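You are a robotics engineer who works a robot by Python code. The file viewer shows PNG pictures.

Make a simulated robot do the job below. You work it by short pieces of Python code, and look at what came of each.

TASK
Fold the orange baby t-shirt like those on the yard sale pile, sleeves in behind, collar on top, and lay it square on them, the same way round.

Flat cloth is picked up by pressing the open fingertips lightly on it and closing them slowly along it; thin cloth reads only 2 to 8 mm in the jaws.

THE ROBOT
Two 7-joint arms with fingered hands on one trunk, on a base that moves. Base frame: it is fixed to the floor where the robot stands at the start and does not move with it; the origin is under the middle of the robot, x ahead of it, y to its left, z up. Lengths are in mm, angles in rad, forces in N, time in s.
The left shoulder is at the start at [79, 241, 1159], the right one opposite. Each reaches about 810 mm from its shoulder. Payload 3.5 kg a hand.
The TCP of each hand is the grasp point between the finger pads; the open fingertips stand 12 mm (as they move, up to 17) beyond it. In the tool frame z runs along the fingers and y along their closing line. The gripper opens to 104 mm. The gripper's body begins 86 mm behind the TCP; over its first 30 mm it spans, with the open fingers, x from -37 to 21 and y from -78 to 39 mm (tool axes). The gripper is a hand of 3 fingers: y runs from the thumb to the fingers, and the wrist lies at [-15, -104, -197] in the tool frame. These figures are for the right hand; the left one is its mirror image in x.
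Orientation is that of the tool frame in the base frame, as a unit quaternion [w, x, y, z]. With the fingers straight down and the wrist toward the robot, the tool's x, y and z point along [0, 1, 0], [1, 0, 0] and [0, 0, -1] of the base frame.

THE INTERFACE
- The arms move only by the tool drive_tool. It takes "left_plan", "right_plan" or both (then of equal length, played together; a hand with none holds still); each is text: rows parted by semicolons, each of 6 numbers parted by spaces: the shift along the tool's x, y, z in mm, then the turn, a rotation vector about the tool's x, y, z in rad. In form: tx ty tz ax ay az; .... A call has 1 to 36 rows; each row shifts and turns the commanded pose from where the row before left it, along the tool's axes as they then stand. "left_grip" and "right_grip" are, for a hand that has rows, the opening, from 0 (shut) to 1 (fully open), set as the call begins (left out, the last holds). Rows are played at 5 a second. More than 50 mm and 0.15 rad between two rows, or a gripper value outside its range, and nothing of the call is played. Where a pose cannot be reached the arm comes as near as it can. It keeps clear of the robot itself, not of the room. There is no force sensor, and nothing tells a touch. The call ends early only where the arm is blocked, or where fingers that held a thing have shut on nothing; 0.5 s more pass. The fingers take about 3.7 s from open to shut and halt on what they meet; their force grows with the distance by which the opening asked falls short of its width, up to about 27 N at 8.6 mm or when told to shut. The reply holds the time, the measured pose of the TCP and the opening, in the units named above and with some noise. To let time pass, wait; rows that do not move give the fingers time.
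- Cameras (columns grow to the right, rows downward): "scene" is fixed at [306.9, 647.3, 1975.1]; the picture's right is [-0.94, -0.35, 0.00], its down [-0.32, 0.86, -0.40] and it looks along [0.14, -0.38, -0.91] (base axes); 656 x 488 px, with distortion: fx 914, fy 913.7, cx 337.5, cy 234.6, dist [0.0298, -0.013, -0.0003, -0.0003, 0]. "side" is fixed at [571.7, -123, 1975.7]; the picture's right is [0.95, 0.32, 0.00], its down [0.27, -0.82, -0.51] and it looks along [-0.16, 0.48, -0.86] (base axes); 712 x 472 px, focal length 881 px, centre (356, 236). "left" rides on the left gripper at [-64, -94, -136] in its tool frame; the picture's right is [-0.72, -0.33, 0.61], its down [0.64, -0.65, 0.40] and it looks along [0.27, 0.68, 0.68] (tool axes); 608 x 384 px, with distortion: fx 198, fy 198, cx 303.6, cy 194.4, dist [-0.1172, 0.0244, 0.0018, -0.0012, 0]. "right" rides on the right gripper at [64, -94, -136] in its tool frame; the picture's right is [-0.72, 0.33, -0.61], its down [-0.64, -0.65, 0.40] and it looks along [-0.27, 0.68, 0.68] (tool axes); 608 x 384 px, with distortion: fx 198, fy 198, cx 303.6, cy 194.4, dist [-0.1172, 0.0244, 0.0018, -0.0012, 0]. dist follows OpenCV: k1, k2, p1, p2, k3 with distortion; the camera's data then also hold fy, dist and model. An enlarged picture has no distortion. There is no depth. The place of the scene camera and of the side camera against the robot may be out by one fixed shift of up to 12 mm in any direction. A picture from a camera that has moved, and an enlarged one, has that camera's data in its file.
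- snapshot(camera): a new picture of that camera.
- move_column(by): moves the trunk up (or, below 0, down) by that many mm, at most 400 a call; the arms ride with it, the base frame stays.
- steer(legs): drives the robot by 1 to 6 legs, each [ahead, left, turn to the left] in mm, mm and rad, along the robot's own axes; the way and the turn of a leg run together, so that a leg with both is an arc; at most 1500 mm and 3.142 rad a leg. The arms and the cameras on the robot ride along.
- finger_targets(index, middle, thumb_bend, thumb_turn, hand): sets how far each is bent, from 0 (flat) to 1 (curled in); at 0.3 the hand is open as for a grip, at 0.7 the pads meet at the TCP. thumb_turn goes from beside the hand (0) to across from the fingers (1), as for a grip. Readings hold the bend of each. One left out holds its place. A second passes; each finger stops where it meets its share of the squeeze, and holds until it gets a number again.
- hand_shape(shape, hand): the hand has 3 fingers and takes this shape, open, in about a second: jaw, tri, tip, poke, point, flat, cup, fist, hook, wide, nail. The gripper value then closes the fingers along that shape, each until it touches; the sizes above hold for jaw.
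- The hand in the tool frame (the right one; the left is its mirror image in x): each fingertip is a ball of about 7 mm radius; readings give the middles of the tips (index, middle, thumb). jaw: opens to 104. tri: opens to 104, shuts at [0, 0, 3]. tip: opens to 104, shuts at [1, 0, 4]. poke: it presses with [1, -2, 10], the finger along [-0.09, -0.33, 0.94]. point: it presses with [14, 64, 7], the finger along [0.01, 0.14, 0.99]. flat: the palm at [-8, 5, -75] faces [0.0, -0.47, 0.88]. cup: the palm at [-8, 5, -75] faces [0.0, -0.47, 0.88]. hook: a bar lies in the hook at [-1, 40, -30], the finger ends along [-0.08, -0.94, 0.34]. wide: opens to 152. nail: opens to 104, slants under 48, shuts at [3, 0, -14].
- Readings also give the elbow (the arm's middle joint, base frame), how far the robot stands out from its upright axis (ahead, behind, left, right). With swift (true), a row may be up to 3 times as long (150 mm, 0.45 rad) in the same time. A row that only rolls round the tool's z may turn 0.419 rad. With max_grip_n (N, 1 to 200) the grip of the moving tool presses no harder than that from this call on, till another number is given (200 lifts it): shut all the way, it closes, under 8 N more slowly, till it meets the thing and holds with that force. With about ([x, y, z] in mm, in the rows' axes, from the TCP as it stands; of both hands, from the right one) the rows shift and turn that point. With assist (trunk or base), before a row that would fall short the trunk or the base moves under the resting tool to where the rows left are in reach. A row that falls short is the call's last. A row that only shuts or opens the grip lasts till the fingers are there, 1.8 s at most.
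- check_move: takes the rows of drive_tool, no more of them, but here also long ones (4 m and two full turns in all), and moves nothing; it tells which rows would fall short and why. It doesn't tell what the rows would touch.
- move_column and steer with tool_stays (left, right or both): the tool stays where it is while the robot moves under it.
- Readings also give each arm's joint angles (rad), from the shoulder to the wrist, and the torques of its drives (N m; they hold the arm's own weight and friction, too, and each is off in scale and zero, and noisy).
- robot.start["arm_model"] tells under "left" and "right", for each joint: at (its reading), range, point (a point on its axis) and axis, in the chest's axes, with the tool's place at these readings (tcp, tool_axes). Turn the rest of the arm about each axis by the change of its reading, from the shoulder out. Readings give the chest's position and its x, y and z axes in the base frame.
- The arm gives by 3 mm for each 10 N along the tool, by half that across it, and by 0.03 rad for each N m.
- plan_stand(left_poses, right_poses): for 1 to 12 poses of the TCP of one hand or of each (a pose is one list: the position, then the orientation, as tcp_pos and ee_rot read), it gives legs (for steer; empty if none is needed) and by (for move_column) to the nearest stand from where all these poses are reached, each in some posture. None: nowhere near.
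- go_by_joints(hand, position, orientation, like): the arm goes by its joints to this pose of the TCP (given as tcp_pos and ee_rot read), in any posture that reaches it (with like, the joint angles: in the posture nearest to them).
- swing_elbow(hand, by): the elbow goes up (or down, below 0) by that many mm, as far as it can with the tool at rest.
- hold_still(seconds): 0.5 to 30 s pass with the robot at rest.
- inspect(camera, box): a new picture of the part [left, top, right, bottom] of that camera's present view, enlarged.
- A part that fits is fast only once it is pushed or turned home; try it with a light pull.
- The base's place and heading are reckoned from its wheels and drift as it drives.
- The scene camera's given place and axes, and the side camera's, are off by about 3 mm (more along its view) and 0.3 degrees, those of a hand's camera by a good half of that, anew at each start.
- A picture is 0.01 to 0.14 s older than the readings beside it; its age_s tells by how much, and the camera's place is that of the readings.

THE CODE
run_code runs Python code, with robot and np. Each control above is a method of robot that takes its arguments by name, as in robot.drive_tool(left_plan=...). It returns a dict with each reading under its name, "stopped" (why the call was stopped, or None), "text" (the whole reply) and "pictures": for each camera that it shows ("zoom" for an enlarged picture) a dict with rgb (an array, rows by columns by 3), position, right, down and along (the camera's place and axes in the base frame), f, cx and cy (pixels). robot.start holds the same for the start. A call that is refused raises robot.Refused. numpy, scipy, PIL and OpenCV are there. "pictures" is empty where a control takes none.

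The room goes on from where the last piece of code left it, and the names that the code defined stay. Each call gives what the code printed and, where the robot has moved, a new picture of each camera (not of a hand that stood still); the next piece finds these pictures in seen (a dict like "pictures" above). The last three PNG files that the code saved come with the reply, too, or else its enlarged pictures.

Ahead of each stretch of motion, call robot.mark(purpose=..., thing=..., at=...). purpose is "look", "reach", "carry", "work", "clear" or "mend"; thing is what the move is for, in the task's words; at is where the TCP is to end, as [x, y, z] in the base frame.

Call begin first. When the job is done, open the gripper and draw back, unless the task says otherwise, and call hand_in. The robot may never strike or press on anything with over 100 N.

Request:
begin()

```text
The code runs in /workdir/runs/start0.
time: 0.0
left_tcp_pos: [315.8, 471.4, 1116.1]
left_ee_rot: [0.0, 0.707, 0.707, -0.001]
left_width: 103.6
left_shape: jaw
left_bend: [0.3, 0.3, 0.3, 0.97]
left_fingertips: [[-6.1, 57.6, 2.8], [10.6, 59.0, 3.5], [0.6, -59.0, 1.8]]
left_joint angles: [-0.768, 1.229, 1.738, 2.182, 1.667, -1.7, 0.276]
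left_joint torques: [1.49, 6.66, 3.56, -0.77, -0.12, 0.58, 0.06]
left_elbow: [17.0, 534.0, 1118.0]
right_tcp_pos: [472.1, 27.4, 993.6]
right_ee_rot: [0.0, 0.707, 0.707, 0.0]
right_width: 103.6
right_shape: jaw
right_bend: [0.3, 0.3, 0.3, 0.97]
right_fingertips: [[5.6, 57.8, 3.1], [-11.2, 59.6, 4.7], [0.1, -58.9, 1.8]]
right_joint angles: [1.798, 0.183, -1.522, 1.899, 1.004, -1.689, 1.669]
right_joint torques: [12.79, 0.25, 5.94, -0.18, -0.54, -0.06, 0.08]
right_elbow: [380.1, -267.0, 1178.0]
trunk travel left (down, up): [-256.0, 498.0]
robot x, y, heading: [2.9, 1.6, -0.001]
stands out: [550.0, 240.0, 590.0, 320.0]
chest position: [59.5, -0.0, 1162.1]
chest axes: [[0.9862, 0.0, -0.1653], [0.0, 1.0, 0.0], [0.1653, 0.0, 0.9862]]
at 0 s; pictures: scene, right, left, side
```

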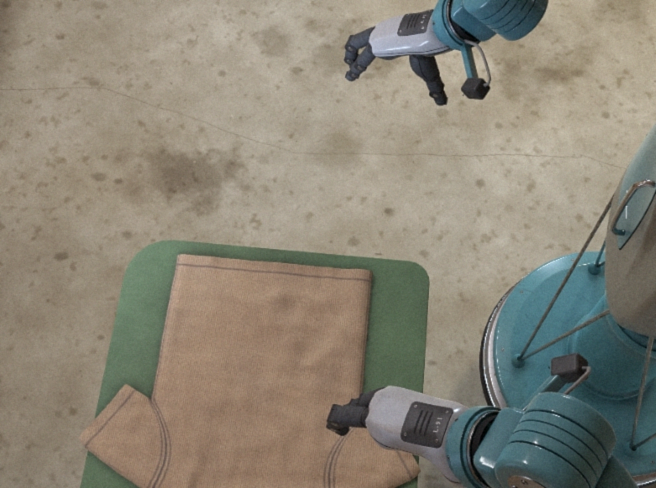

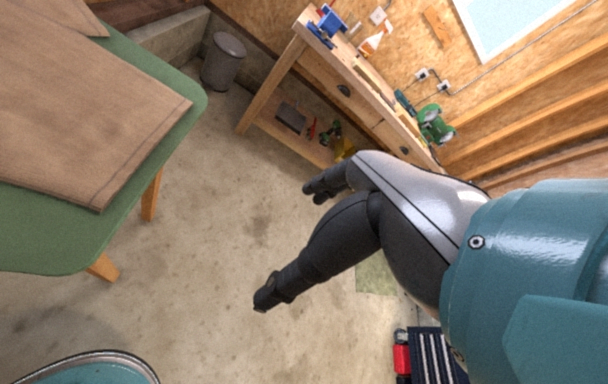

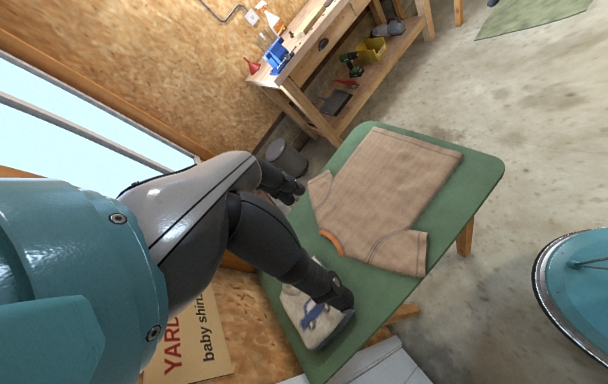

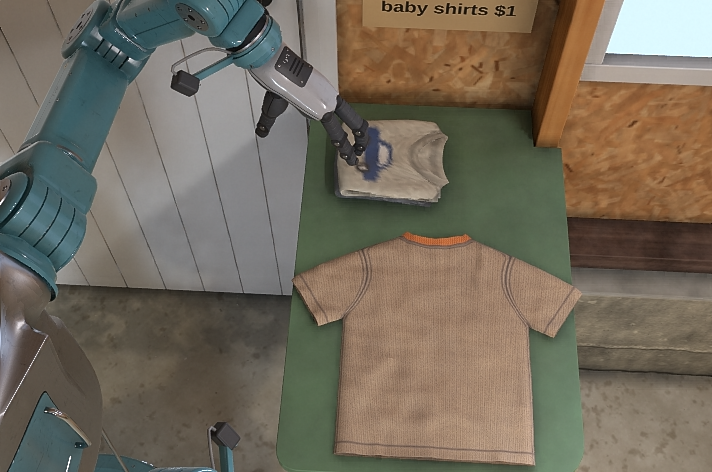

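```python
import pprint
print(robot.start.keys())
for k,v in robot.start['pictures'].items():
    print(k,{a:b for a,b in v.items() if a!='rgb'}, v['rgb'].shape)
pprint.pprint(robot.start['arm_model'])
r=robot.inspect(camera='side',box=[310,95,480,225])
print(r['pictures']['zoom'].keys())
r2=robot.inspect(camera='side',box=[270,210,600,472])
r3=robot.inspect(camera='left',box=[255,245,385,365])
```

```text
dict_keys(['stopped', 'text', 'time', 'left_tcp_pos', 'left_ee_rot', 'left_width', 'left_shape', 'left_bend', 'left_fingertips', 'left_joint angles', 'left_joint torques', 'left_elbow', 'right_tcp_pos', 'right_ee_rot', 'right_width', 'right_shape', 'right_bend', 'right_fingertips', 'right_joint angles', 'right_joint torques', 'right_elbow', 'trunk travel left (down, up)', 'robot x, y, heading', 'stands out', 'chest position', 'chest axes', 'pictures', 'arm_model'])
scene {'position': array([ 306.9,  647.3, 1975.1]), 'right': array([-0.9358, -0.3527,  0.    ]), 'down': array([-0.3226,  0.8559, -0.4042]), 'along': array([ 0.1425, -0.3782, -0.9147]), 'f': 914.0, 'cx': 337.5, 'cy': 234.6, 'fy': 913.7, 'dist': array([ 0.0298, -0.013 , -0.0003, -0.0003,  0.    ]), 'model': 'radial', 'age_s': 0.058} (488, 656, 3)
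right {'position': array([ 378. ,   91.1, 1128.4]), 'right': array([ 0.3259, -0.7196,  0.6132]), 'down': array([-0.6529, -0.6404, -0.4046]), 'along': array([ 0.6838, -0.2684, -0.6785]), 'f': 198.0, 'cx': 303.6, 'cy': 194.4, 'fy': 198.0, 'dist': array([-0.1172,  0.0244,  0.0018, -0.0012,  0.    ]), 'model': 'radial', 'age_s': 0.039} (384, 608, 3)
left {'position': array([ 222.2,  407.6, 1252.1]), 'right': array([-0.3269, -0.72  , -0.6122]), 'down': array([-0.6534,  0.6402, -0.4039]), 'along': array([ 0.6827,  0.2679, -0.6798]), 'f': 198.0, 'cx': 303.6, 'cy': 194.4, 'fy': 198.0, 'dist': array([-0.1172,  0.0244,  0.0018, -0.0012,  0.    ]), 'model': 'radial', 'age_s': 0.042} (384, 608, 3)
side {'position': array([ 571.7, -123. , 1975.7]), 'right': array([0.9489, 0.3157, 0.    ]), 'down': array([ 0.2714, -0.8157, -0.5109]), 'along': array([-0.1613,  0.4848, -0.8596]), 'f': 880.8, 'cx': 356.0, 'cy': 236.0, 'age_s': 0.095} (472, 712, 3)
{'left': {'at': [-0.7676,
                 1.22906,
                 1.73852,
                 2.18149,
                 1.66644,
                 -1.70082,
                 0.27611],
          'axis': [[0.0, -1.0, 0.0],
                   [0.7196, 0.0, -0.6944],
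                   [0.2328, -0.9421, 0.2412],
                   [0.8187, 0.0559, -0.5715],
                   [-0.5636, 0.2695, -0.7809],
                   [-0.188, -0.9623, -0.1964],
                   [-0.7246, 0.0009, 0.6892]],
          'point': [[20.0, 173.5, 0.0],
                    [20.0, 240.5, 0.0],
                    [-1.1, 325.8, -21.8],
                    [-35.1, 534.2, -50.2],
                    [18.3, 537.8, 26.6],
                    [125.0, 486.8, 174.4],
                    [164.8, 486.7, 136.5]],
          'range': [[-1.15192, 2.96706],
                    [-0.40143, 2.56563],
                    [-2.56563, 2.56563],
                    [0.03491, 2.51327],
                    [-2.86234, 2.86234],
                    [-2.00713, 2.00713],
                    [-3.00197, 3.00197]],
          'slides': [False, False, False, False, False, False, False],
          'tcp': [260.3, 471.4, -3.0],
          'tool_axes': [[0.0001, 1.0, -0.0011],
                        [0.9865, 0.0001, 0.1639],
                        [0.1639, -0.0011, -0.9865]]},
 'right': {'at': [1.79699,
                  0.18274,
                  -1.52228,
                  1.89909,
                  1.00304,
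                  -1.6893,
                  1.66766],
           'axis': [[0.0, -1.0, 0.0],
                    [0.2243, 0.0, -0.9745],
                    [0.9583, -0.1817, 0.2206],
                    [-0.2326, -0.0477, 0.9714],
                    [-0.1518, 0.9883, 0.0121],
                    [0.6848, 0.0963, 0.7224],
                    [0.7257, 0.0003, -0.688]],
           'point': [[20.0, -173.5, 0.0],
                     [20.0, -240.5, 0.0],
                     [106.7, -257.0, 20.0],
                     [313.8, -267.1, 69.1],
                     [327.9, -174.9, 77.0],
                     [299.1, 12.2, 79.3],
                     [339.0, 12.2, 41.4]],
           'range': [[-1.15192, 2.96706],
                     [-0.40143, 2.56563],
                     [-2.56563, 2.56563],
                     [0.03491, 2.51327],
                     [-2.86234, 2.86234],
                     [-2.00713, 2.00713],
                     [-3.00197, 3.00197]],
           'slides': [False, False, False, False, False, False, False],
           'tcp': [434.8, 27.4, -98.0],
           'tool_axes': [[0.0001, 1.0, 0.0005],
                         [0.9862, -0.0002, 0.1655],
                         [0.1655, 0.0005, -0.9862]]}}
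dict_keys(['position', 'right', 'down', 'along', 'f', 'cx', 'cy', 'age_s', 'rgb'])
at 0 s; pictures: 002_zoom.png, 003_zoom.png, 004_zoom.png
```

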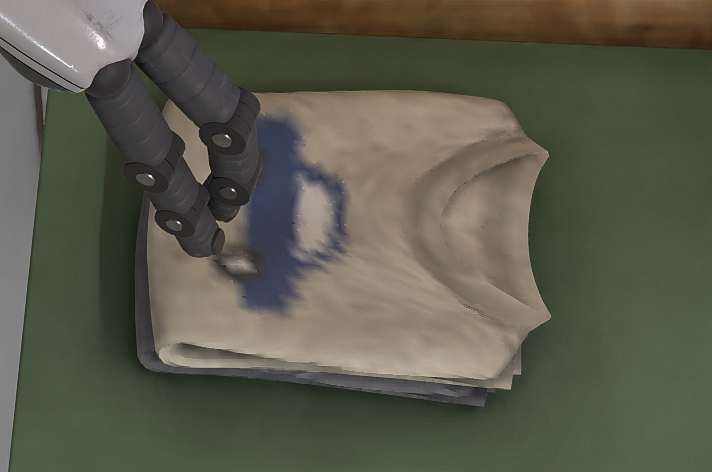

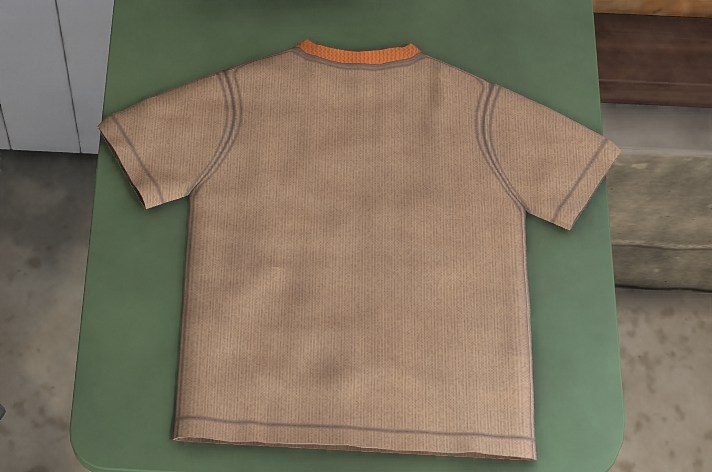

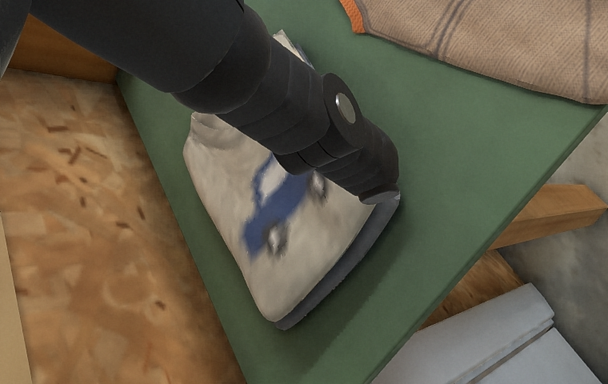

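```python
import cv2
from PIL import Image
S0=robot.start['pictures']
def ray(c,u,v):
    fx=c['f']; fy=c.get('fy',fx)
    if 'dist' in c and c['dist'] is not None:
        K=np.array([[fx,0,c['cx']],[0,fy,c['cy']],[0,0,1.]])
        p=cv2.undistortPointsIter(np.array([[[u,v]]],float),K,np.array(c['dist'],float),None,None,(3,100,1e-9))[0,0]
    else:
        p=[(u-c['cx'])/fx,(v-c['cy'])/fy]
    d=p[0]*np.array(c['right'])+p[1]*np.array(c['down'])+np.array(c['along'])
    return np.array(c['position'],float),d/np.linalg.norm(d)
def onz(c,u,v,z):
    o,d=ray(c,u,v); return o+d*(z-o[2])/d[2]
def tri(*obs):
    A=np.zeros((3,3));b=np.zeros(3);R=[]
    for c,u,v in obs:
        o,d=ray(c,u,v);M=np.eye(3)-np.outer(d,d);A+=M;b+=M@o;R.append((M,o))
    p=np.linalg.solve(A,b)
    return p.round(1),[round(float(np.linalg.norm(M@(p-o))),1) for M,o in R]
def proj(c,P):
    P=np.atleast_2d(np.array(P,float))-np.array(c['position'])
    x=P@np.array(c['right']);y=P@np.array(c['down']);z=P@np.array(c['along'])
    x=x/z;y=y/z
    if 'dist' in c and c['dist'] is not None:
        k1,k2,p1,p2,k3=c['dist'];r2=x*x+y*y;k=1+k1*r2+k2*r2*r2+k3*r2**3
        x,y=x*k+2*p1*x*y+p2*(r2+2*x*x), y*k+p1*(r2+2*y*y)+2*p2*x*y
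    return np.stack([c['f']*x+c['cx'],c.get('fy',c['f'])*y+c['cy']],1)
Zp=r['pictures']['zoom'];Zs=r2['pictures']['zoom'];Zl=r3['pictures']['zoom']
a=robot.inspect(camera='scene',box=[60,220,440,488]);Zc=a['pictures']['zoom']
b=robot.inspect(camera='side',box=[380,215,500,295]);Zcol=b['pictures']['zoom']
c=robot.inspect(camera='left',box=[280,110,520,290]);Zl2=c['pictures']['zoom']
```

```text
at 0 s; pictures: 005_zoom.png, 006_zoom.png, 007_zoom.png
```

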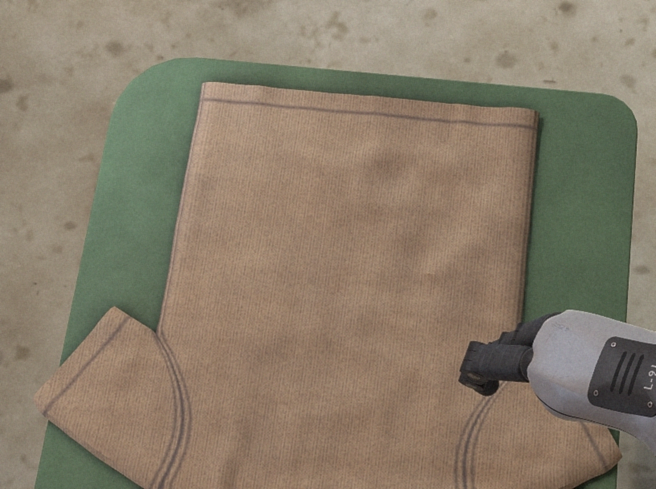

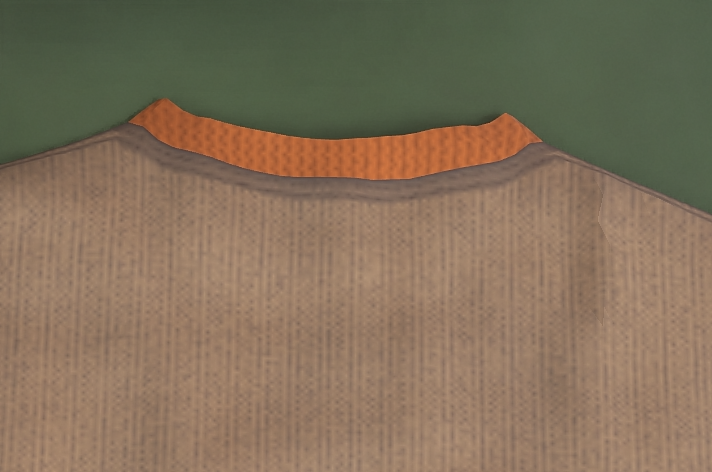

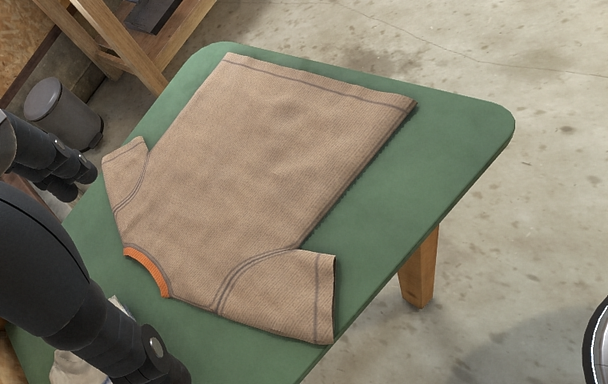

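```python
pts={
'hem_near':[(Zs,174,438),(Zc,539,111),(Zl2,416,101)],
'hem_far':[(Zs,535,459),(Zc,203,83),(Zl2,227,53)],
'pit_far':[(Zs,526,211),(Zc,158,333),(Zl2,149,152)],
'cuff_far_low':[(Zs,570,229),(Zc,114,306),(Zl2,142,137)],
'cuff_far_top':[(Zs,621,151),(Zc,34,400),(Zl2,102,158)],
'cuff_near_top':[(Zs,99,126),(Zc,621,455),(Zl2,333,344)],
'cuff_near_low':[(Zs,146,208),(Zl2,335,255)],
'pit_near':[(Zs,190,195),(Zl2,299,248)],
'collar_near':[(Zcol,164,98),(Zl2,163,297)],
'collar_far':[(Zcol,506,113),(Zl2,123,254)],
}
for k,o in pts.items():
    print(k,tri(*o), tri(*o[:2]))
```

```text
hem_near (array([429.8, 204. , 810.2]), [2.3, 6.7, 5.6]) (array([428.2, 201.6, 811.3]), [4.1, 4.1])
hem_far (array([688.4, 274.2, 805.7]), [2.8, 5.4, 4.2]) (array([687.5, 271.9, 808.1]), [3.6, 3.6])
pit_far (array([636. , 469.7, 806.5]), [4.3, 5.4, 3.0]) (array([636. , 468.1, 805.9]), [4.6, 4.6])
cuff_far_low (array([673.6, 463.9, 807.9]), [3.6, 4.8, 3.5]) (array([673.4, 461.6, 810.7]), [3.7, 3.7])
cuff_far_top (array([698.7, 546.1, 809.1]), [3.8, 4.5, 2.0]) (array([698.9, 545.5, 807. ]), [4.0, 4.0])
cuff_near_top (array([283.2, 433.1, 809.5]), [3.4, 5.4, 3.5]) (array([282.4, 431.4, 808.4]), [4.1, 4.1])
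cuff_near_low (array([349.3, 376.5, 806.6]), [1.6, 1.6]) (array([349.3, 376.5, 806.6]), [1.6, 1.6])
pit_near (array([377.8, 399.3, 802.9]), [0.3, 0.3]) (array([377.8, 399.3, 802.9]), [0.3, 0.3])
collar_near (array([424.7, 571.4, 801.8]), [0.4, 0.4]) (array([424.7, 571.4, 801.8]), [0.4, 0.4])
collar_far (array([512. , 593. , 807.7]), [0.7, 0.7]) (array([512. , 593. , 807.7]), [0.7, 0.7])
at 0 s; pictures: none, as the robot has not moved
```

```python
a=robot.inspect(camera='right',box=[0,0,240,150]);Zr1=a['pictures']['zoom']
a=robot.inspect(camera='right',box=[0,130,240,290]);Zr2=a['pictures']['zoom']
a=robot.inspect(camera='side',box=[230,60,400,180]);Zh=a['pictures']['zoom']
```

```text
at 0 s; pictures: 008_zoom.png, 009_zoom.png, 010_zoom.png
```

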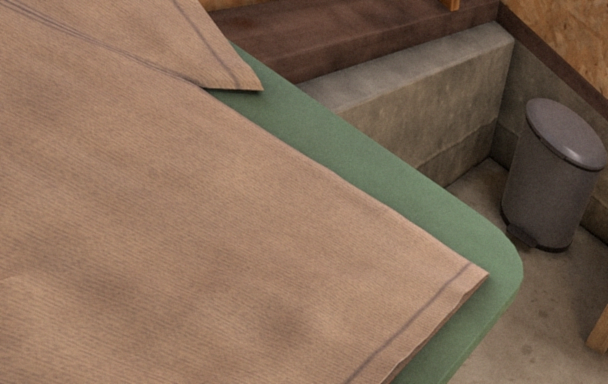

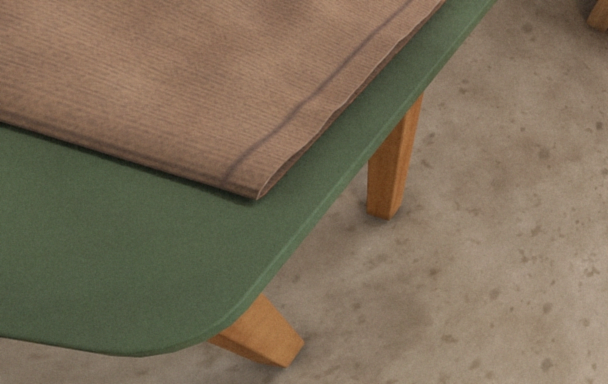

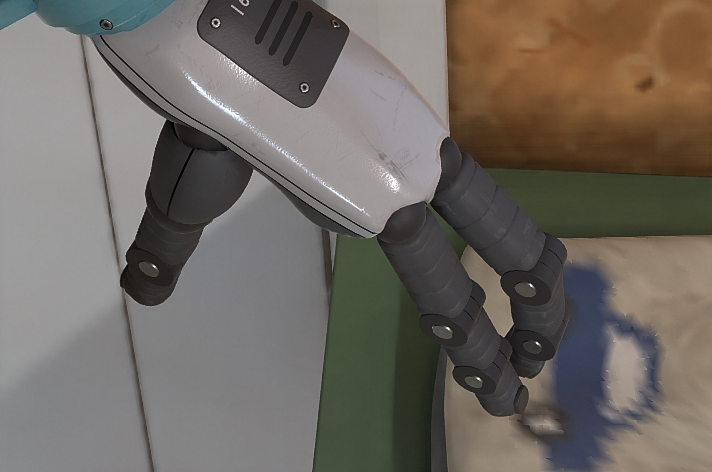

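```python
from scipy.spatial.transform import Rotation as Rot
from scipy.optimize import least_squares
def Rq(q): return Rot.from_quat([q[1],q[2],q[3],q[0]]).as_matrix()
def qR(R):
    q=Rot.from_matrix(R).as_quat(); return [q[3],q[0],q[1],q[2]]
st=robot.start
tipsL=np.array(st['left_tcp_pos'])+np.array(st['left_fingertips'])@Rq(st['left_ee_rot']).T
tipsR=np.array(st['right_tcp_pos'])+np.array(st['right_fingertips'])@Rq(st['right_ee_rot']).T
print(tipsL,proj(Zh,tipsL)); print(tipsR,proj(Zc,tipsR), proj(S0['scene'],tipsL))
pts['hem_near'].append((Zr2,257,198)); pts['hem_far'].append((Zr1,489,274)); pts['cuff_far_low'].append((Zr1,263,89)); pts['pit_far'].append((Zr1,202,87))
for k,o in pts.items():
    if len(o)==4: print(k,tri(*o),tri(o[2],o[3]),tri(o[0],o[3]))
```

```text
[[ 373.39598809  465.29598809 1113.22716268]
 [ 374.79497989  481.99497989 1112.50156297]
 [ 256.79751245  471.99751245 1114.38260606]] [[509.29639503 387.76603605]
 [530.78537362 348.40370084]
 [161.22267212 272.7318477 ]]
[[529.9  33.  990.5]
 [531.7  16.2 988.9]
 [413.2  27.5 991.8]] [[ 489.43583079 -223.21974975]
 [ 495.08007317 -240.65365722]
 [ 642.57213513 -182.31837666]] [[339.56466718 415.20203007]
 [331.92668519 431.3951274 ]
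 [455.11244435 466.08489374]]
hem_near (array([430.8, 203.4, 809.5]), [1.1, 7.4, 5.4, 2.7]) (array([435.4, 205.2, 803. ]), [0.9, 0.9]) (array([432.6, 201.6, 813.7]), [0.5, 0.5])
hem_far (array([688.8, 273.8, 805.1]), [2.4, 5.4, 4.5, 1.2]) (array([695.9, 276.4, 798.7]), [0.3, 0.3]) (array([691.6, 274.6, 802.7]), [0.5, 0.5])
pit_far (array([637.9, 469. , 804.6]), [2.9, 6.5, 3.9, 4.1]) (array([646.1, 474.2, 797.4]), [0.7, 0.7]) (array([641.5, 469.8, 803.2]), [1.7, 1.7])
cuff_far_low (array([674.8, 463.5, 806.7]), [2.9, 5.1, 4.1, 2.6]) (array([681.5, 468.4, 800.3]), [0.9, 0.9]) (array([678.1, 465.1, 805. ]), [1.1, 1.1])
at 0 s; pictures: none, as the robot has not moved
```

```python
name={id(Zs):'side',id(Zcol):'side',id(Zh):'side',id(Zp):'side',id(Zc):'scene',id(Zl2):'left',id(Zl):'left',id(Zr1):'right',id(Zr2):'right'}
cams=['side','scene','left','right']
def adj(c,p):
    R=Rot.from_rotvec(p[3:6]).as_matrix(); d=dict(c)
    d['position']=np.array(c['position'])+p[:3]
    for k in('right','down','along'): d[k]=R@np.array(c[k])
    return d
keys=list(pts)
known=[(Zh,tipsL[0],(503,397)),(Zh,tipsL[1],(528,359)),(Zh,tipsL[2],(150,285))]
def res(x):
    cp={n:x[6*i:6*i+6].copy() for i,n in enumerate(cams)}
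    sh=x[24:27]; out=list(sh/6)
    for n in cams:
        s=1 if n in('side','scene') else .55
        out+=list(cp[n][:3]/(2.5*s))+list(cp[n][3:]/(0.004*s))
    cp['side'][:3]+=sh;cp['scene'][:3]+=sh
    P=x[27:].reshape(-1,3)
    for k,p in zip(keys,P):
        for c,u,v in pts[k]:
            out+=list((proj(adj(c,cp[name[id(c)]]),p)[0]-[u,v])/1.5)
    for c,p,uv in known: out+=list((proj(adj(c,cp[name[id(c)]]),p)[0]-uv)/6)
    out+=list((P[:,2]-P[:,2].mean())/2.5)
    return np.array(out)
x0=np.r_[np.zeros(27),np.concatenate([tri(*pts[k])[0] for k in keys])]
sol=least_squares(res,x0,x_scale='jac'); x=sol.x
np.set_printoptions(precision=3,suppress=True,linewidth=150)
print(sol.cost,x[:24].reshape(4,6),x[24:27])
for k,p in zip(keys,x[27:].reshape(-1,3)): print(k,p.round(1))
CP={n:x[6*i:6*i+6].copy() for i,n in enumerate(cams)}
CP['side'][:3]+=x[24:27];CP['scene'][:3]+=x[24:27]
def top(c,z,fn,x0=200,x1=760,y0=130,y1=900,s=1.4,grid=50):
    # picture: right = +x, up = +y
    xs=np.arange(x0,x1,1/s);ys=np.arange(y1,y0,-1/s);X,Y=np.meshgrid(xs,ys)
    uv=proj(c,np.stack([X.ravel(),Y.ravel(),np.full(X.size,z)],1)).reshape(*X.shape,2).astype(np.float32)
    im=cv2.remap(np.ascontiguousarray(c['rgb']),uv[...,0],uv[...,1],cv2.INTER_CUBIC)
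    ov=im.copy()
    for g in range(-(-x0//grid)*grid,x1,grid):
        cv2.line(ov,(int((g-x0)*s),0),(int((g-x0)*s),im.shape[0]),(255,255,255),1)
    for g in range(-(-y0//grid)*grid,y1,grid):
        cv2.line(ov,(0,int((y1-g)*s)),(im.shape[1],int((y1-g)*s)),(255,255,255),1)
    im=cv2.addWeighted(im,.75,ov,.25,0)
    for g in range(-(-x0//grid)*grid,x1,grid): cv2.putText(im,str(g),(int((g-x0)*s)+2,12),0,.4,(255,255,0),1)
    for g in range(-(-y0//grid)*grid,y1,grid): cv2.putText(im,str(g),(2,int((y1-g)*s)-2),0,.4,(255,255,0),1)
    if fn: Image.fromarray(im).save(fn)
    return im
_=top(adj(S0['side'],CP['side']),803,'top.png')
```

```text
10.914797103920302 [[-0.45  -0.184  1.177 -0.003  0.001  0.001]
 [ 1.063  0.841 -0.623  0.004 -0.003  0.   ]
 [-0.501  0.406  0.43   0.001  0.    -0.001]
 [-0.708  0.91   0.619  0.001  0.     0.001]] [3.529 3.786 3.192]
hem_near [433.6 206.2 803.8]
hem_far [694.2 277.3 801. ]
pit_far [642.9 473.9 800.4]
cuff_far_low [679.9 468.5 803.3]
cuff_far_top [705.6 552.2 802. ]
cuff_near_top [285.9 437.4 801.6]
cuff_near_low [349.9 378.1 803.5]
pit_near [378.6 400.7 801.9]
collar_near [426.4 573.9 801.2]
collar_far [513.5 596.7 803.4]
at 0 s; pictures: top.png
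```

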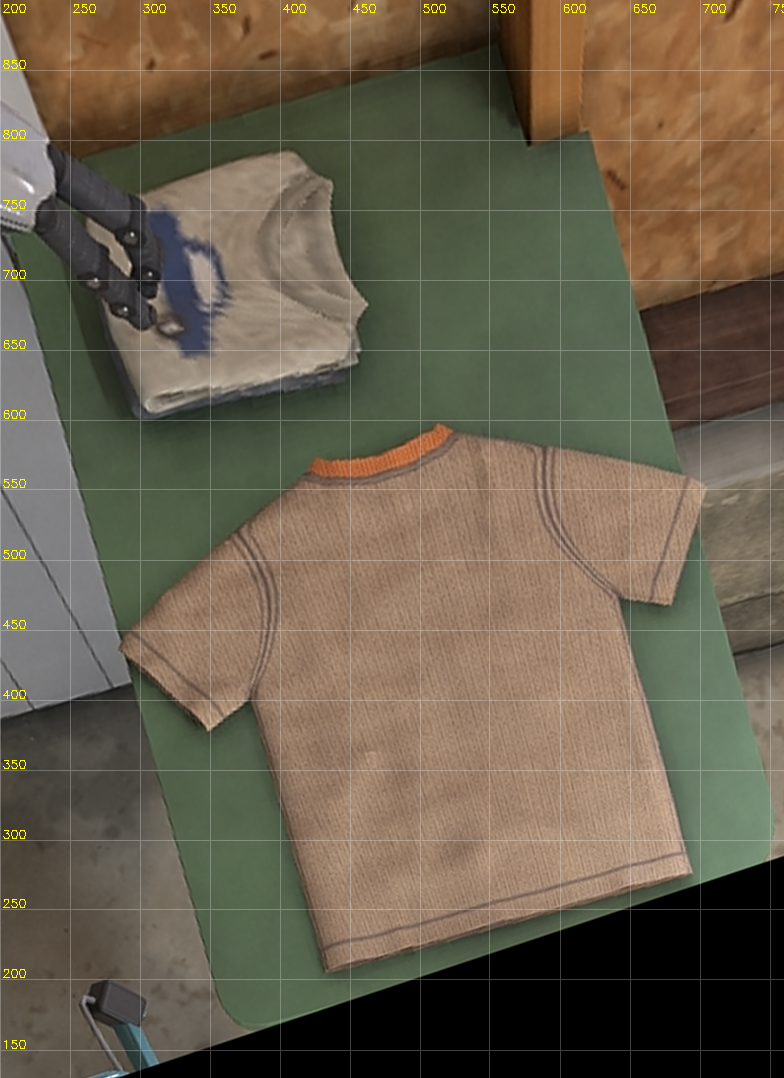

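```python
def A(c,n): return adj(c,CP[n])
TH=np.arctan2(277.3-206.2,694.2-433.6); print(np.degrees(TH))
RT=Rot.from_rotvec([0,0,TH]).as_matrix()
def T(p): return (RT.T@np.array(p,float)).round(1)   # base -> table
def B(p): return RT@np.array(p,float)
for k,p in zip(keys,x[27:].reshape(-1,3)): print(k,T(p))
zp=A(Zp,'side');zl=A(Zl,'left')
for n,o in {'collar+v':[(zp,548,153),(zl,192,113)],'collar-v':[(zp,551,317),(zl,281,30)],'wheel':[(zp,238,263),(zl,319,186)],'window':[(zp,316,213),(zl,272,178)]}.items():
    p,e=tri(*o);print(n,T(p),e)
sd=A(S0['side'],'side')
for n,(u,v,z) in {'wall1':(60,287,0),'wall2':(285,295,0),'tableback1':(345,104,800),'tableback2':(530,110,800),'near1':(306,140,800),'near2':(278,440,800),'far1':(562,150,800),'far2':(583,440,800),'post':(536,146,800),'post2':(561,148,800)}.items(): print(n,T(onz(sd,u,v,z)))
sc=A(S0['scene'],'scene')
for n,(u,v,z) in {'end1':(180,241,800),'end2':(400,260,800)}.items(): print(n,T(onz(sc,u,v,z)))
lf=A(S0['left'],'left');rt=A(S0['right'],'right')
print('legs',T(onz(lf,464,253,0)),T(onz(lf,417,311,0)),T(onz(rt,113,278,0)),T(onz(rt,148,218,0)))
for uv in [(535,265),(545,310),(570,345),(560,238),(600,229)]: print('base',onz(lf,*uv,150).round(), onz(lf,*uv,250).round())
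for z in (810,820,830,840):
    print(z,[T(onz(zp,u,v,z))[:2].tolist() for u,v in [(165,100),(505,100),(548,153),(551,317),(512,388),(160,360),(140,365),(485,405)]])
```

```text
15.260699641984226
hem_near [472.6  84.8 803.8]
hem_far [742.7  84.8 801. ]
pit_far [745.  287.9 800.4]
cuff_far_low [779.3 273.  803.3]
cuff_far_top [826.1 347.  802. ]
cuff_near_top [390.9 346.8 801.6]
cuff_near_low [437.1 272.7 803.5]
pit_near [470.8 286.9 801.9]
collar_near [562.4 441.4 801.2]
collar_far [652.5 440.4 803.4]
collar+v [622.2 604.7 830.9] [0.9, 0.9]
collar-v [615.8 498.7 830.5] [17.4, 17.4]
wheel [487.  535.4 834.3] [0.7, 0.7]
window [520.1 566.5 832. ] [0.1, 0.1]
wall1 [-283.   711.8    0. ]
wall2 [286.9 720.4   0. ]
tableback1 [449.5 690.4 800. ]
tableback2 [764.3 694.5 800. ]
near1 [389.4 610.7 800. ]
near2 [394.1 100.2 800. ]
far1 [813.3 613.2 800. ]
far2 [810.9 123.1 800. ]
post [770.8 619.1 800. ]
post2 [811.9 617.2 800. ]
end1 [744.2  63.  800. ]
end2 [435.   63.2 800. ]
legs [443.6 144.5   0. ] [437.1 529.3   0. ] [444.6 133.7   0. ] [734.3 138.6   0. ]
base [202. 114. 150.] [204. 141. 250.]
base [ 86. 212. 150.] [ 98. 230. 250.]
base [  5. 246. 150.] [ 24. 261. 250.]
base [236. -18. 150.] [235.  21. 250.]
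base [ 214. -109.  150.] [215. -62. 250.]
810 [[448.2, 642.6], [604.4, 651.1], [624.2, 621.8], [625.8, 531.8], [608.9, 493.6], [455.1, 499.8], [446.5, 496.7], [597.3, 484.2]]
820 [[448.9, 634.8], [603.7, 643.3], [623.4, 614.2], [624.9, 525.0], [608.2, 487.1], [455.7, 493.2], [447.2, 490.2], [596.6, 477.8]]
830 [[449.5, 627.1], [603.0, 635.4], [622.5, 606.6], [624.0, 518.2], [607.4, 480.6], [456.2, 486.7], [447.8, 483.7], [596.0, 471.4]]
840 [[450.1, 619.3], [602.3, 627.6], [621.6, 599.0], [623.1, 511.3], [606.7, 474.1], [456.8, 480.1], [448.5, 477.1], [595.4, 465.0]]
at 0 s; pictures: none, as the robot has not moved
```

```python
AM=robot.start['arm_model']
def fk(h,q,all=False):
    m=AM[h];R=np.eye(3);t=np.zeros(3);P=[]
    for i in range(7):
        p=np.array(m['point'][i]);a=np.array(m['axis'][i]);a=a/np.linalg.norm(a)
        P.append(R@p+t)
        Ri=Rot.from_rotvec(a*(q[i]-m['at'][i])).as_matrix()
        t=R@(p-Ri@p)+t;R=R@Ri
    pos=R@np.array(m['tcp'])+t;Rt=R@np.array(m['tool_axes']).T
    return (pos,Rt,np.array(P)) if all else (pos,Rt)
C0=np.array(st['chest position']);CR=np.array(st['chest axes']).T
for h in('left','right'):
    p,Rm,P=fk(h,st[h+'_joint angles'],True);print(h,CR@p+C0,(P@CR.T+C0).round())
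def Rz(a): return Rot.from_rotvec([0,0,a]).as_matrix()
RN=np.array([[0,1,0],[1,0,0],[0,0,-1.]]).T
def ori(yaw=0,tilt=0,roll=0):
    # table frame. yaw: heading of tool y (deg, CCW from +u). tilt>0: fingertips point toward +y_tool heading (wrist sinks); tilt<0: wrist comes over
    return Rz(np.radians(yaw))@Rot.from_rotvec([np.radians(roll),0,0]).as_matrix()@Rot.from_rotvec([0,-np.radians(tilt),0]).as_matrix()@RN
def chestT(stand):
    u,v,hd=stand;R=Rz(np.radians(hd));return np.array([u,v,0])+R@(C0-[2.9,1.6,0]),R@CR
def ik(h,stand,p,R,q0,wq=0.3):
    c,Rc=chestT(stand);pl=Rc.T@(np.array(p,float)-c);Rl=Rc.T@R
    rg=np.array(AM[h]['range']);q0=np.clip(q0,rg[:,0]+.02,rg[:,1]-.02)
    def f(q):
        a,b=fk(h,q);return np.r_[a-pl,200*Rot.from_matrix(b@Rl.T).as_rotvec(),wq*(q-q0)]
    s=least_squares(f,q0,bounds=(rg[:,0]+.01,rg[:,1]-.01));e=np.linalg.norm(s.fun[:6])
    P=fk(h,s.x,True)[2]@Rc.T+c
    return s.x,e,P
rng=np.random.default_rng(0)
def sols(h,stand,p,R,n=14):
    rg=np.array(AM[h]['range']);out=[]
    for i in range(n):
        q,e,P=ik(h,stand,p,R,rng.uniform(rg[:,0]*.8,rg[:,1]*.8))
        if e<2: out.append((round(float(np.min(np.minimum(q-rg[:,0],rg[:,1]-q))),2),q.round(2).tolist(),P[3].round().tolist()))
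    return sorted(out,reverse=True)
stand=(100,190,0)
for h,p,R in [('left',(790,330,812),ori()),('left',(425,330,812),ori()),('right',(725,115,812),ori()),('right',(490,115,812),ori())]:
    print(h,p)
    for s in sols(h,stand,p,R)[:5]: print('  ',s)
r=robot.check_move(left_plan='-330 330 150 0 0 0');print(r['text'],r.keys())
```

```text
left [ 315.781  471.113 1115.905] [[  79.  174. 1159.]
 [  79.  241. 1159.]
 [  55.  326. 1141.]
 [  17.  534. 1118.]
 [  82.  538. 1185.]
 [ 212.  487. 1313.]
 [ 245.  487. 1269.]]
right [472.186  27.434 993.988] [[  79. -174. 1159.]
 [  79. -240. 1159.]
 [ 168. -257. 1164.]
 [ 380. -267. 1179.]
 [ 396. -175. 1184.]
 [ 368.   12. 1191.]
 [ 401.   12. 1147.]]
left (790, 330, 812)
   (0.71, [1.56, 0.31, -1.81, 0.99, -2.13, 0.8, -2.12], [467.0, 494.0, 1101.0])
   (0.68, [1.26, 0.28, -1.16, 0.99, 0.62, -1.03, 0.75], [446.0, 488.0, 1033.0])
   (0.58, [1.11, 0.18, -0.77, 0.99, 0.37, -1.12, 0.56], [432.0, 463.0, 1000.0])
   (0.47, [1.69, 0.26, -2.09, 0.99, -1.95, 0.68, -2.03], [473.0, 482.0, 1129.0])
   (0.46, [1.02, 0.06, -0.47, 0.99, 0.16, -1.16, 0.39], [421.0, 433.0, 981.0])
left (425, 330, 812)
right (725, 115, 812)
   (0.72, [1.46, 0.32, -1.65, 1.33, 0.72, -1.08, 1.27], [460.0, -119.0, 1076.0])
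   (0.71, [1.29, 0.31, -1.38, 1.33, 0.58, -1.19, 1.12], [446.0, -117.0, 1037.0])
   (0.67, [1.15, 0.27, -1.15, 1.33, 0.44, -1.26, 0.98], [431.0, -106.0, 1004.0])
   (0.54, [0.96, 0.14, -0.8, 1.33, 0.21, -1.34, 0.74], [406.0, -74.0, 962.0])
   (0.36, [0.83, -0.05, -0.48, 1.33, -0.04, -1.36, 0.48], [381.0, -25.0, 937.0])
right (490, 115, 812)
   (0.25, [1.56, 0.44, -2.0, 2.27, 0.5, -1.56, 2.01], [453.0, -157.0, 1096.0])
   (0.25, [1.44, 0.48, -1.89, 2.27, 0.46, -1.62, 1.91], [441.0, -168.0, 1068.0])
   (0.25, [1.43, 0.48, -1.88, 2.27, 0.45, -1.62, 1.9], [440.0, -168.0, 1067.0])
   (0.25, [1.38, 0.5, -1.83, 2.27, 0.43, -1.64, 1.85], [434.0, -172.0, 1054.0])
   (0.25, [0.17, 0.04, -0.65, 2.27, -0.35, -1.71, 0.51], [201.0, -46.0, 857.0])
left hand would fall short: row 1 (row 1: joint 1, 2 at its end (1 is at the shoulder); short by 27.0 mm and 0.0 rad; another posture of the arm reaches the last pose; with assist the robot looks for a place from which the rows are in reach)
left fingertips at the last pose, as now bent (base frame): [[704.0, 135.0, 963.0], [705.0, 152.0, 962.0], [587.0, 141.0, 964.0]] dict_keys(['stopped', 'text', 'left hand would fall short', 'left fingertips at the last pose, as now bent (base frame)', 'pictures'])
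at 0 s; pictures: scene, side
```

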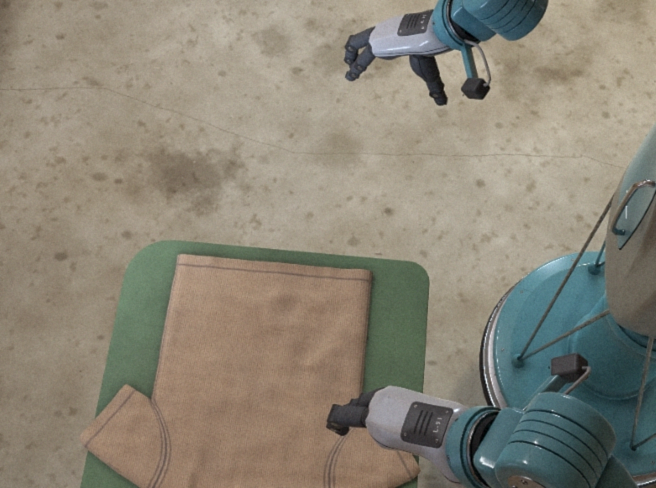

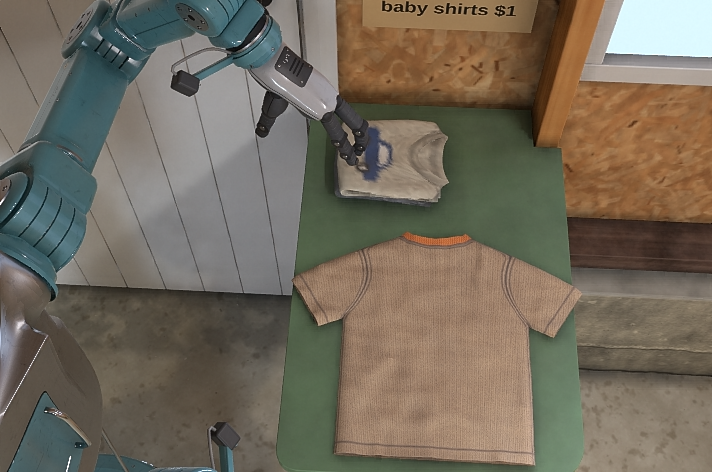

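```python
import time
for h in AM:
    m=AM[h]; m['_a']=np.array([np.array(a)/np.linalg.norm(a) for a in m['axis']]); m['_p']=np.array(m['point']); m['_K']=[np.array([[0,-a[2],a[1]],[a[2],0,-a[0]],[-a[1],a[0],0]]) for a in m['_a']]
def fkj(h,q):
    m=AM[h];R=np.eye(3);t=np.zeros(3);P=np.zeros((7,3));Ax=np.zeros((7,3))
    for i in range(7):
        p=m['_p'][i];P[i]=R@p+t;Ax[i]=R@m['_a'][i];d=q[i]-m['at'][i];K=m['_K'][i]
        Ri=np.eye(3)+np.sin(d)*K+(1-np.cos(d))*K@K
        t=R@(p-Ri@p)+t;R=R@Ri
    pos=R@np.array(m['tcp'])+t;Rt=R@np.array(m['tool_axes']).T
    J=np.vstack([np.cross(Ax,pos-P).T,200*Ax.T])
    return pos,Rt,P,J
QN={'left':np.array([1.0,.35,-1.1,1.5,.4,-1.2,.7]),'right':np.array([1.0,.35,-1.1,1.5,.4,-1.2,.8])}
def ik2(h,chest,p,R,q0=None,it=60):
    c,Rc=chest;pl=Rc.T@(np.array(p,float)-c);Rl=Rc.T@R;rg=np.array(AM[h]['range']);q=(QN[h] if q0 is None else np.array(q0)).copy()
    for k in range(it):
        a,b,P,J=fkj(h,q);e=np.r_[pl-a,200*Rot.from_matrix(Rl@b.T).as_rotvec()]
        Ji=J.T@np.linalg.inv(J@J.T+25*np.eye(6))
        g=np.exp(-(q-rg[:,0])/.25)-np.exp(-(rg[:,1]-q)/.25)+.05*(QN[h]-q)
        dq=Ji@e+(np.eye(7)-Ji@J)@g*(.25 if k<it-8 else 0)
        dq*=min(1,.3/(np.abs(dq).max()+1e-9));q=np.clip(q+dq,rg[:,0],rg[:,1])
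    a,b,P,J=fkj(h,q);e=np.linalg.norm(np.r_[pl-a,200*Rot.from_matrix(Rl@b.T).as_rotvec()])
    return q,e,P@Rc.T+c,np.min(np.minimum(q-rg[:,0],rg[:,1]-q))
def ch(u,v,hd,dz):
    c,R=chestT((u,v,hd));return c+[0,0,dz],R
poses=[('left',(800,325,812),ori()),('left',(570,325,825),ori(0,30)),('right',(735,110,812),ori()),('right',(640,110,825),ori(0,30)),
('left',(418,325,812),ori()),('left',(650,325,825),ori(0,-45)),('right',(480,110,812),ori()),('right',(575,110,825),ori(0,-45)),
('left',(660,400,815),ori(-70)),('right',(556,400,815),ori(70)),('left',(660,105,825),ori(-70,-20)),('right',(556,105,825),ori(70,20))]
t=time.time()
for s in [(60,190,0,0),(100,190,0,0),(100,190,0,60),(120,190,0,100),(140,190,0,100),(140,150,0,100),(140,200,0,140),(110,120,0,60),(140,230,-10,100)]:
    o=[ik2(h,ch(*s),p,R) for h,p,R in poses]
    print(s,[('%.2f'%a[3] if a[1]<2 else 'X%d'%a[1]) for a in o],'elbow v',max(a[2][3][1] for a in o).round())
print(time.time()-t)
def PB(p,R): return list(B(p))+qR(RT@R)
print(robot.plan_stand(left_poses=[PB(p,R) for h,p,R in poses if h=='left'],right_poses=[PB(p,R) for h,p,R in poses if h=='right'])['text'])
```

```text
(60, 190, 0, 0) ['X3', '0.41', '0.56', '0.72', '0.05', 'X18', '0.31', '0.43', '0.81', '0.13', 'X69', '0.78'] elbow v 610.0
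(100, 190, 0, 0) ['0.62', '0.29', '0.67', '0.59', 'X20', '0.40', '0.21', '0.45', '0.86', '0.20', '0.08', '0.61'] elbow v 606.0
(100, 190, 0, 60) ['0.53', '0.48', '0.61', '0.76', '0.12', '0.47', '0.35', '0.49', '0.94', '0.16', 'X69', '0.76'] elbow v 605.0
(120, 190, 0, 100) ['0.54', '0.57', '0.61', '0.80', '0.21', '0.51', '0.42', '0.52', '1.02', '0.15', 'X66', '0.54'] elbow v 605.0
(140, 190, 0, 100) ['0.63', '0.53', '0.66', '0.78', '0.18', '0.53', '0.38', '0.53', '1.06', '0.18', '0.13', '0.60'] elbow v 607.0
(140, 150, 0, 100) ['0.71', '0.50', '0.55', '0.71', '0.14', '0.53', '0.42', '0.52', '1.02', '0.00', '0.32', '0.75'] elbow v 605.0
(140, 200, 0, 140) ['0.51', '0.70', '0.63', '0.81', '0.34', '0.48', '0.49', '0.57', '1.02', '0.17', 'X18', '0.63'] elbow v 604.0
(110, 120, 0, 60) ['0.73', '0.41', '0.44', '0.62', '0.04', '0.48', '0.30', '0.46', '0.88', 'X102', '0.38', '0.75'] elbow v 603.0
(140, 230, -10, 100) ['0.82', '0.49', '0.49', '0.76', '0.17', '0.53', '0.42', '0.52', '0.98', '0.09', '0.33', '0.91'] elbow v 654.0
1.0977721214294434
legs: None
by: None
at 0 s; pictures: scene, side
```

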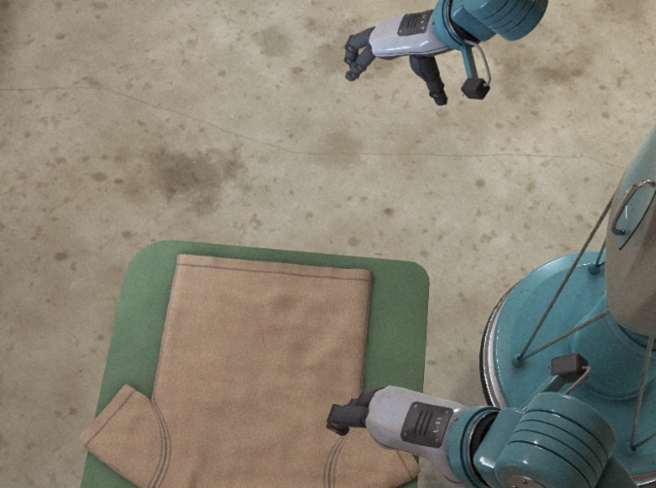

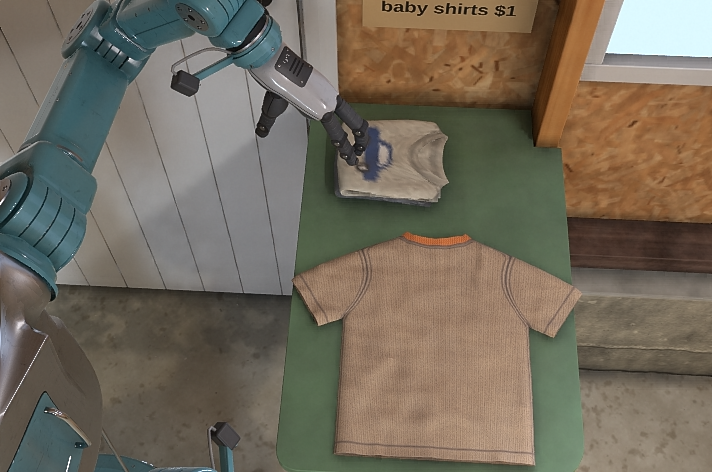

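```python
def show(r):
    global last
    last=r
    print('t',r.get('time'),'stopped',r['stopped'])
    for h in('left','right'):
        if h+'_tcp_pos' in r:
            print(h,'T',T(r[h+'_tcp_pos']),'w',r[h+'_width'],'q',r[h+'_joint angles'],'elb',T(r[h+'_elbow']))
            print('   tips',r[h+'_fingertips'],'bend',r[h+'_bend'],'tq',r[h+'_joint torques'])
    print('chest',r['chest position'],r['chest axes'][0],'base',r['robot x, y, heading'],r['trunk travel left (down, up)'],r['stands out'])
robot.mark(purpose='reach',thing='orange t-shirt',at=[316,471,1216])
r=robot.move_column(by=100);show(r)
```

```text
t 1.9 stopped None
left T [ 428.9  371.8 1214.9] w 103.6 q [-0.08, 1.25, 1.077, 2.131, 1.51, -1.89, 0.29] elb [ 191.9  502.2 1188. ]
   tips [[-6.1, 57.6, 2.8], [10.6, 59.0, 3.5], [0.6, -59.0, 1.8]] bend [0.3, 0.3, 0.3, 0.97] tq [4.1, 11.77, 3.4, -0.49, -0.02, 0.56, 0.1]
right T [ 463.6  -98.  1093. ] w 103.6 q [1.346, 0.094, -1.143, 1.796, 0.637, -1.925, 1.304] elb [ 266.9 -324.7 1178. ]
   tips [[5.6, 57.8, 3.1], [-11.2, 59.6, 4.7], [0.1, -58.9, 1.8]] bend [0.3, 0.3, 0.3, 0.97] tq [13.53, -1.27, 5.38, 2.07, -0.36, 0.09, 0.15]
chest [32.0, 0.1, 1261.5] [0.9962, -0.0001, -0.0876] base [3.0, 1.6, -0.001] [-356.0, 398.0] [550.0, 240.0, 600.0, 310.0]
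at 2 s; pictures: scene, right, left, side
```

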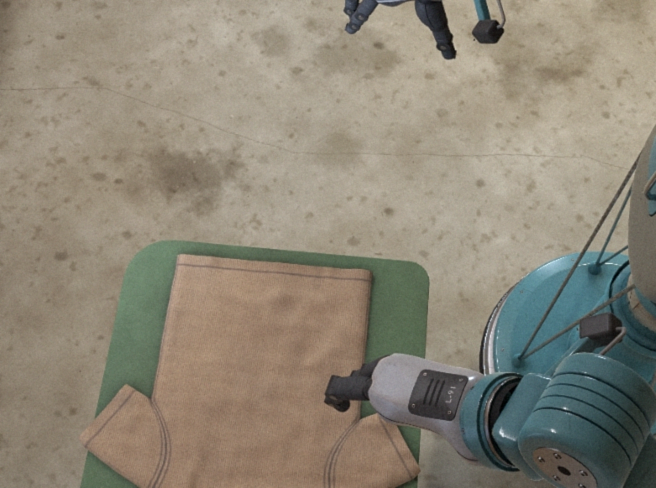

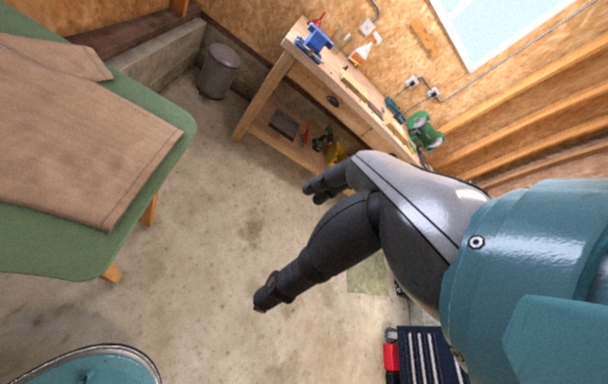

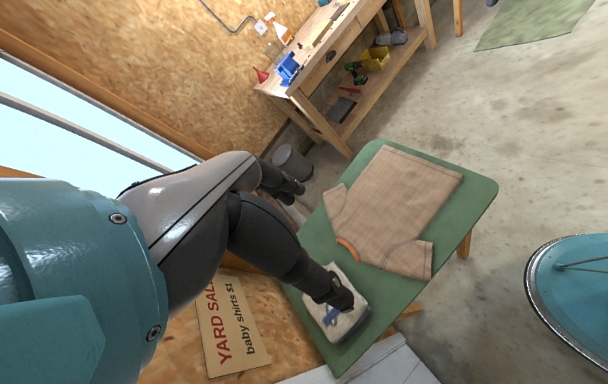

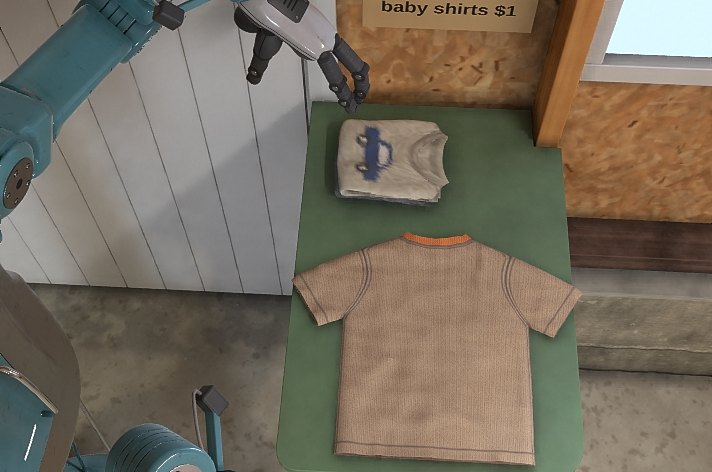

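```python
C0=np.array(last['chest position']);CR=np.array(last['chest axes']).T
a=robot.inspect(camera='side',box=[310,95,480,225]);Zp1=a['pictures']['zoom']
def topT(c,z,fn,u0=380,u1=840,v0=40,v1=700,s=1.5,grid=50,marks=()):
    us=np.arange(u0,u1,1/s);vs=np.arange(v1,v0,-1/s);U,V=np.meshgrid(us,vs)
    Pw=np.stack([U.ravel(),V.ravel(),np.full(U.size,z)],1)@RT.T
    uv=proj(c,Pw).reshape(*U.shape,2).astype(np.float32)
    im=cv2.remap(np.ascontiguousarray(c['rgb']),uv[...,0],uv[...,1],cv2.INTER_CUBIC)
    ov=im.copy()
    gu=range(-(-u0//grid)*grid,u1,grid);gv=range(-(-v0//grid)*grid,v1,grid)
    for g in gu: cv2.line(ov,(int((g-u0)*s),0),(int((g-u0)*s),im.shape[0]),(255,255,255),1)
    for g in gv: cv2.line(ov,(0,int((v1-g)*s)),(im.shape[1],int((v1-g)*s)),(255,255,255),1)
    im=cv2.addWeighted(im,.78,ov,.22,0)
    for g in gu: cv2.putText(im,str(g),(int((g-u0)*s)+2,12),0,.4,(255,255,0),1)
    for g in gv: cv2.putText(im,str(g),(2,int((v1-g)*s)-2),0,.4,(255,255,0),1)
    for m in marks: cv2.circle(im,(int((m[0]-u0)*s),int((v1-m[1])*s)),3,(255,0,0),-1)
    if fn: Image.fromarray(im).save(fn)
    return im
_=topT(A(Zp1,'side'),832,'pile.png',420,660,440,680,3.5,20)
for s in [(150,190,0,0),(160,190,0,0),(160,205,0,0),(165,220,-5,0),(165,220,0,0)]:
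    o=[ik2(h,ch(*s),p,R) for h,p,R in poses]
    print(s,[('%.2f'%a[3] if a[1]<2 else 'X%d'%a[1]) for a in o],'elbow v',max(a[2][3][1] for a in o).round())
def pose(h,r=None):
    r=r or last; return np.array(r[h+'_tcp_pos']),Rq(r[h+'_ee_rot'])
def rows(p,R,way):
    out=[]
    for p1,R1 in way:
        out.append(np.r_[R.T@(p1-p),Rot.from_matrix(R.T@R1).as_rotvec()]);p,R=p1,R1
    return '; '.join(' '.join('%.3f'%v if i<3 else '%.5f'%v for i,v in enumerate(o)) for o in out)
pl,Rl=pose('left');pr,Rr=pose('right')
print(robot.check_move(left_plan=rows(pl,Rl,[(np.array([620,135,960.]),RN)]),right_plan=rows(pr,Rr,[(np.array([565,-85,960.]),RN)]))['text'])
```

```text
(150, 190, 0, 0) ['0.55', '0.57', '0.62', '0.81', '0.21', '0.53', '0.42', '0.53', '1.04', '0.15', 'X35', '0.55'] elbow v 608.0
(160, 190, 0, 0) ['0.60', '0.55', '0.64', '0.80', '0.20', '0.54', '0.40', '0.53', '1.06', '0.17', '0.06', '0.58'] elbow v 608.0
(160, 205, 0, 0) ['0.56', '0.57', '0.68', '0.78', '0.22', '0.54', '0.37', '0.53', '1.06', '0.23', 'X21', '0.55'] elbow v 610.0
(165, 220, -5, 0) ['0.69', '0.53', '0.61', '0.81', '0.20', '0.53', '0.39', '0.53', '1.09', '0.18', '0.16', '0.47'] elbow v 638.0
(165, 220, 0, 0) ['0.54', '0.58', '0.73', '0.74', '0.23', '0.53', '0.33', '0.53', '1.06', '0.29', 'X71', '0.53'] elbow v 623.0
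left hand would fall short: row 1 (row 1: joint 1, 2 at its end (1 is at the shoulder); short by 78.0 mm and 0.0 rad; another posture of the arm reaches the last pose; with assist the robot looks for a place from which the rows are in reach)
left fingertips at the last pose, as now bent (base frame): [[679.0, 129.0, 959.0], [680.0, 146.0, 958.0], [562.0, 135.0, 960.0]]
right fingertips at the last pose, as now bent (base frame): [[623.0, -79.0, 958.0], [624.0, -96.0, 957.0], [506.0, -85.0, 959.0]]
at 2 s; pictures: scene, side, pile.png
```

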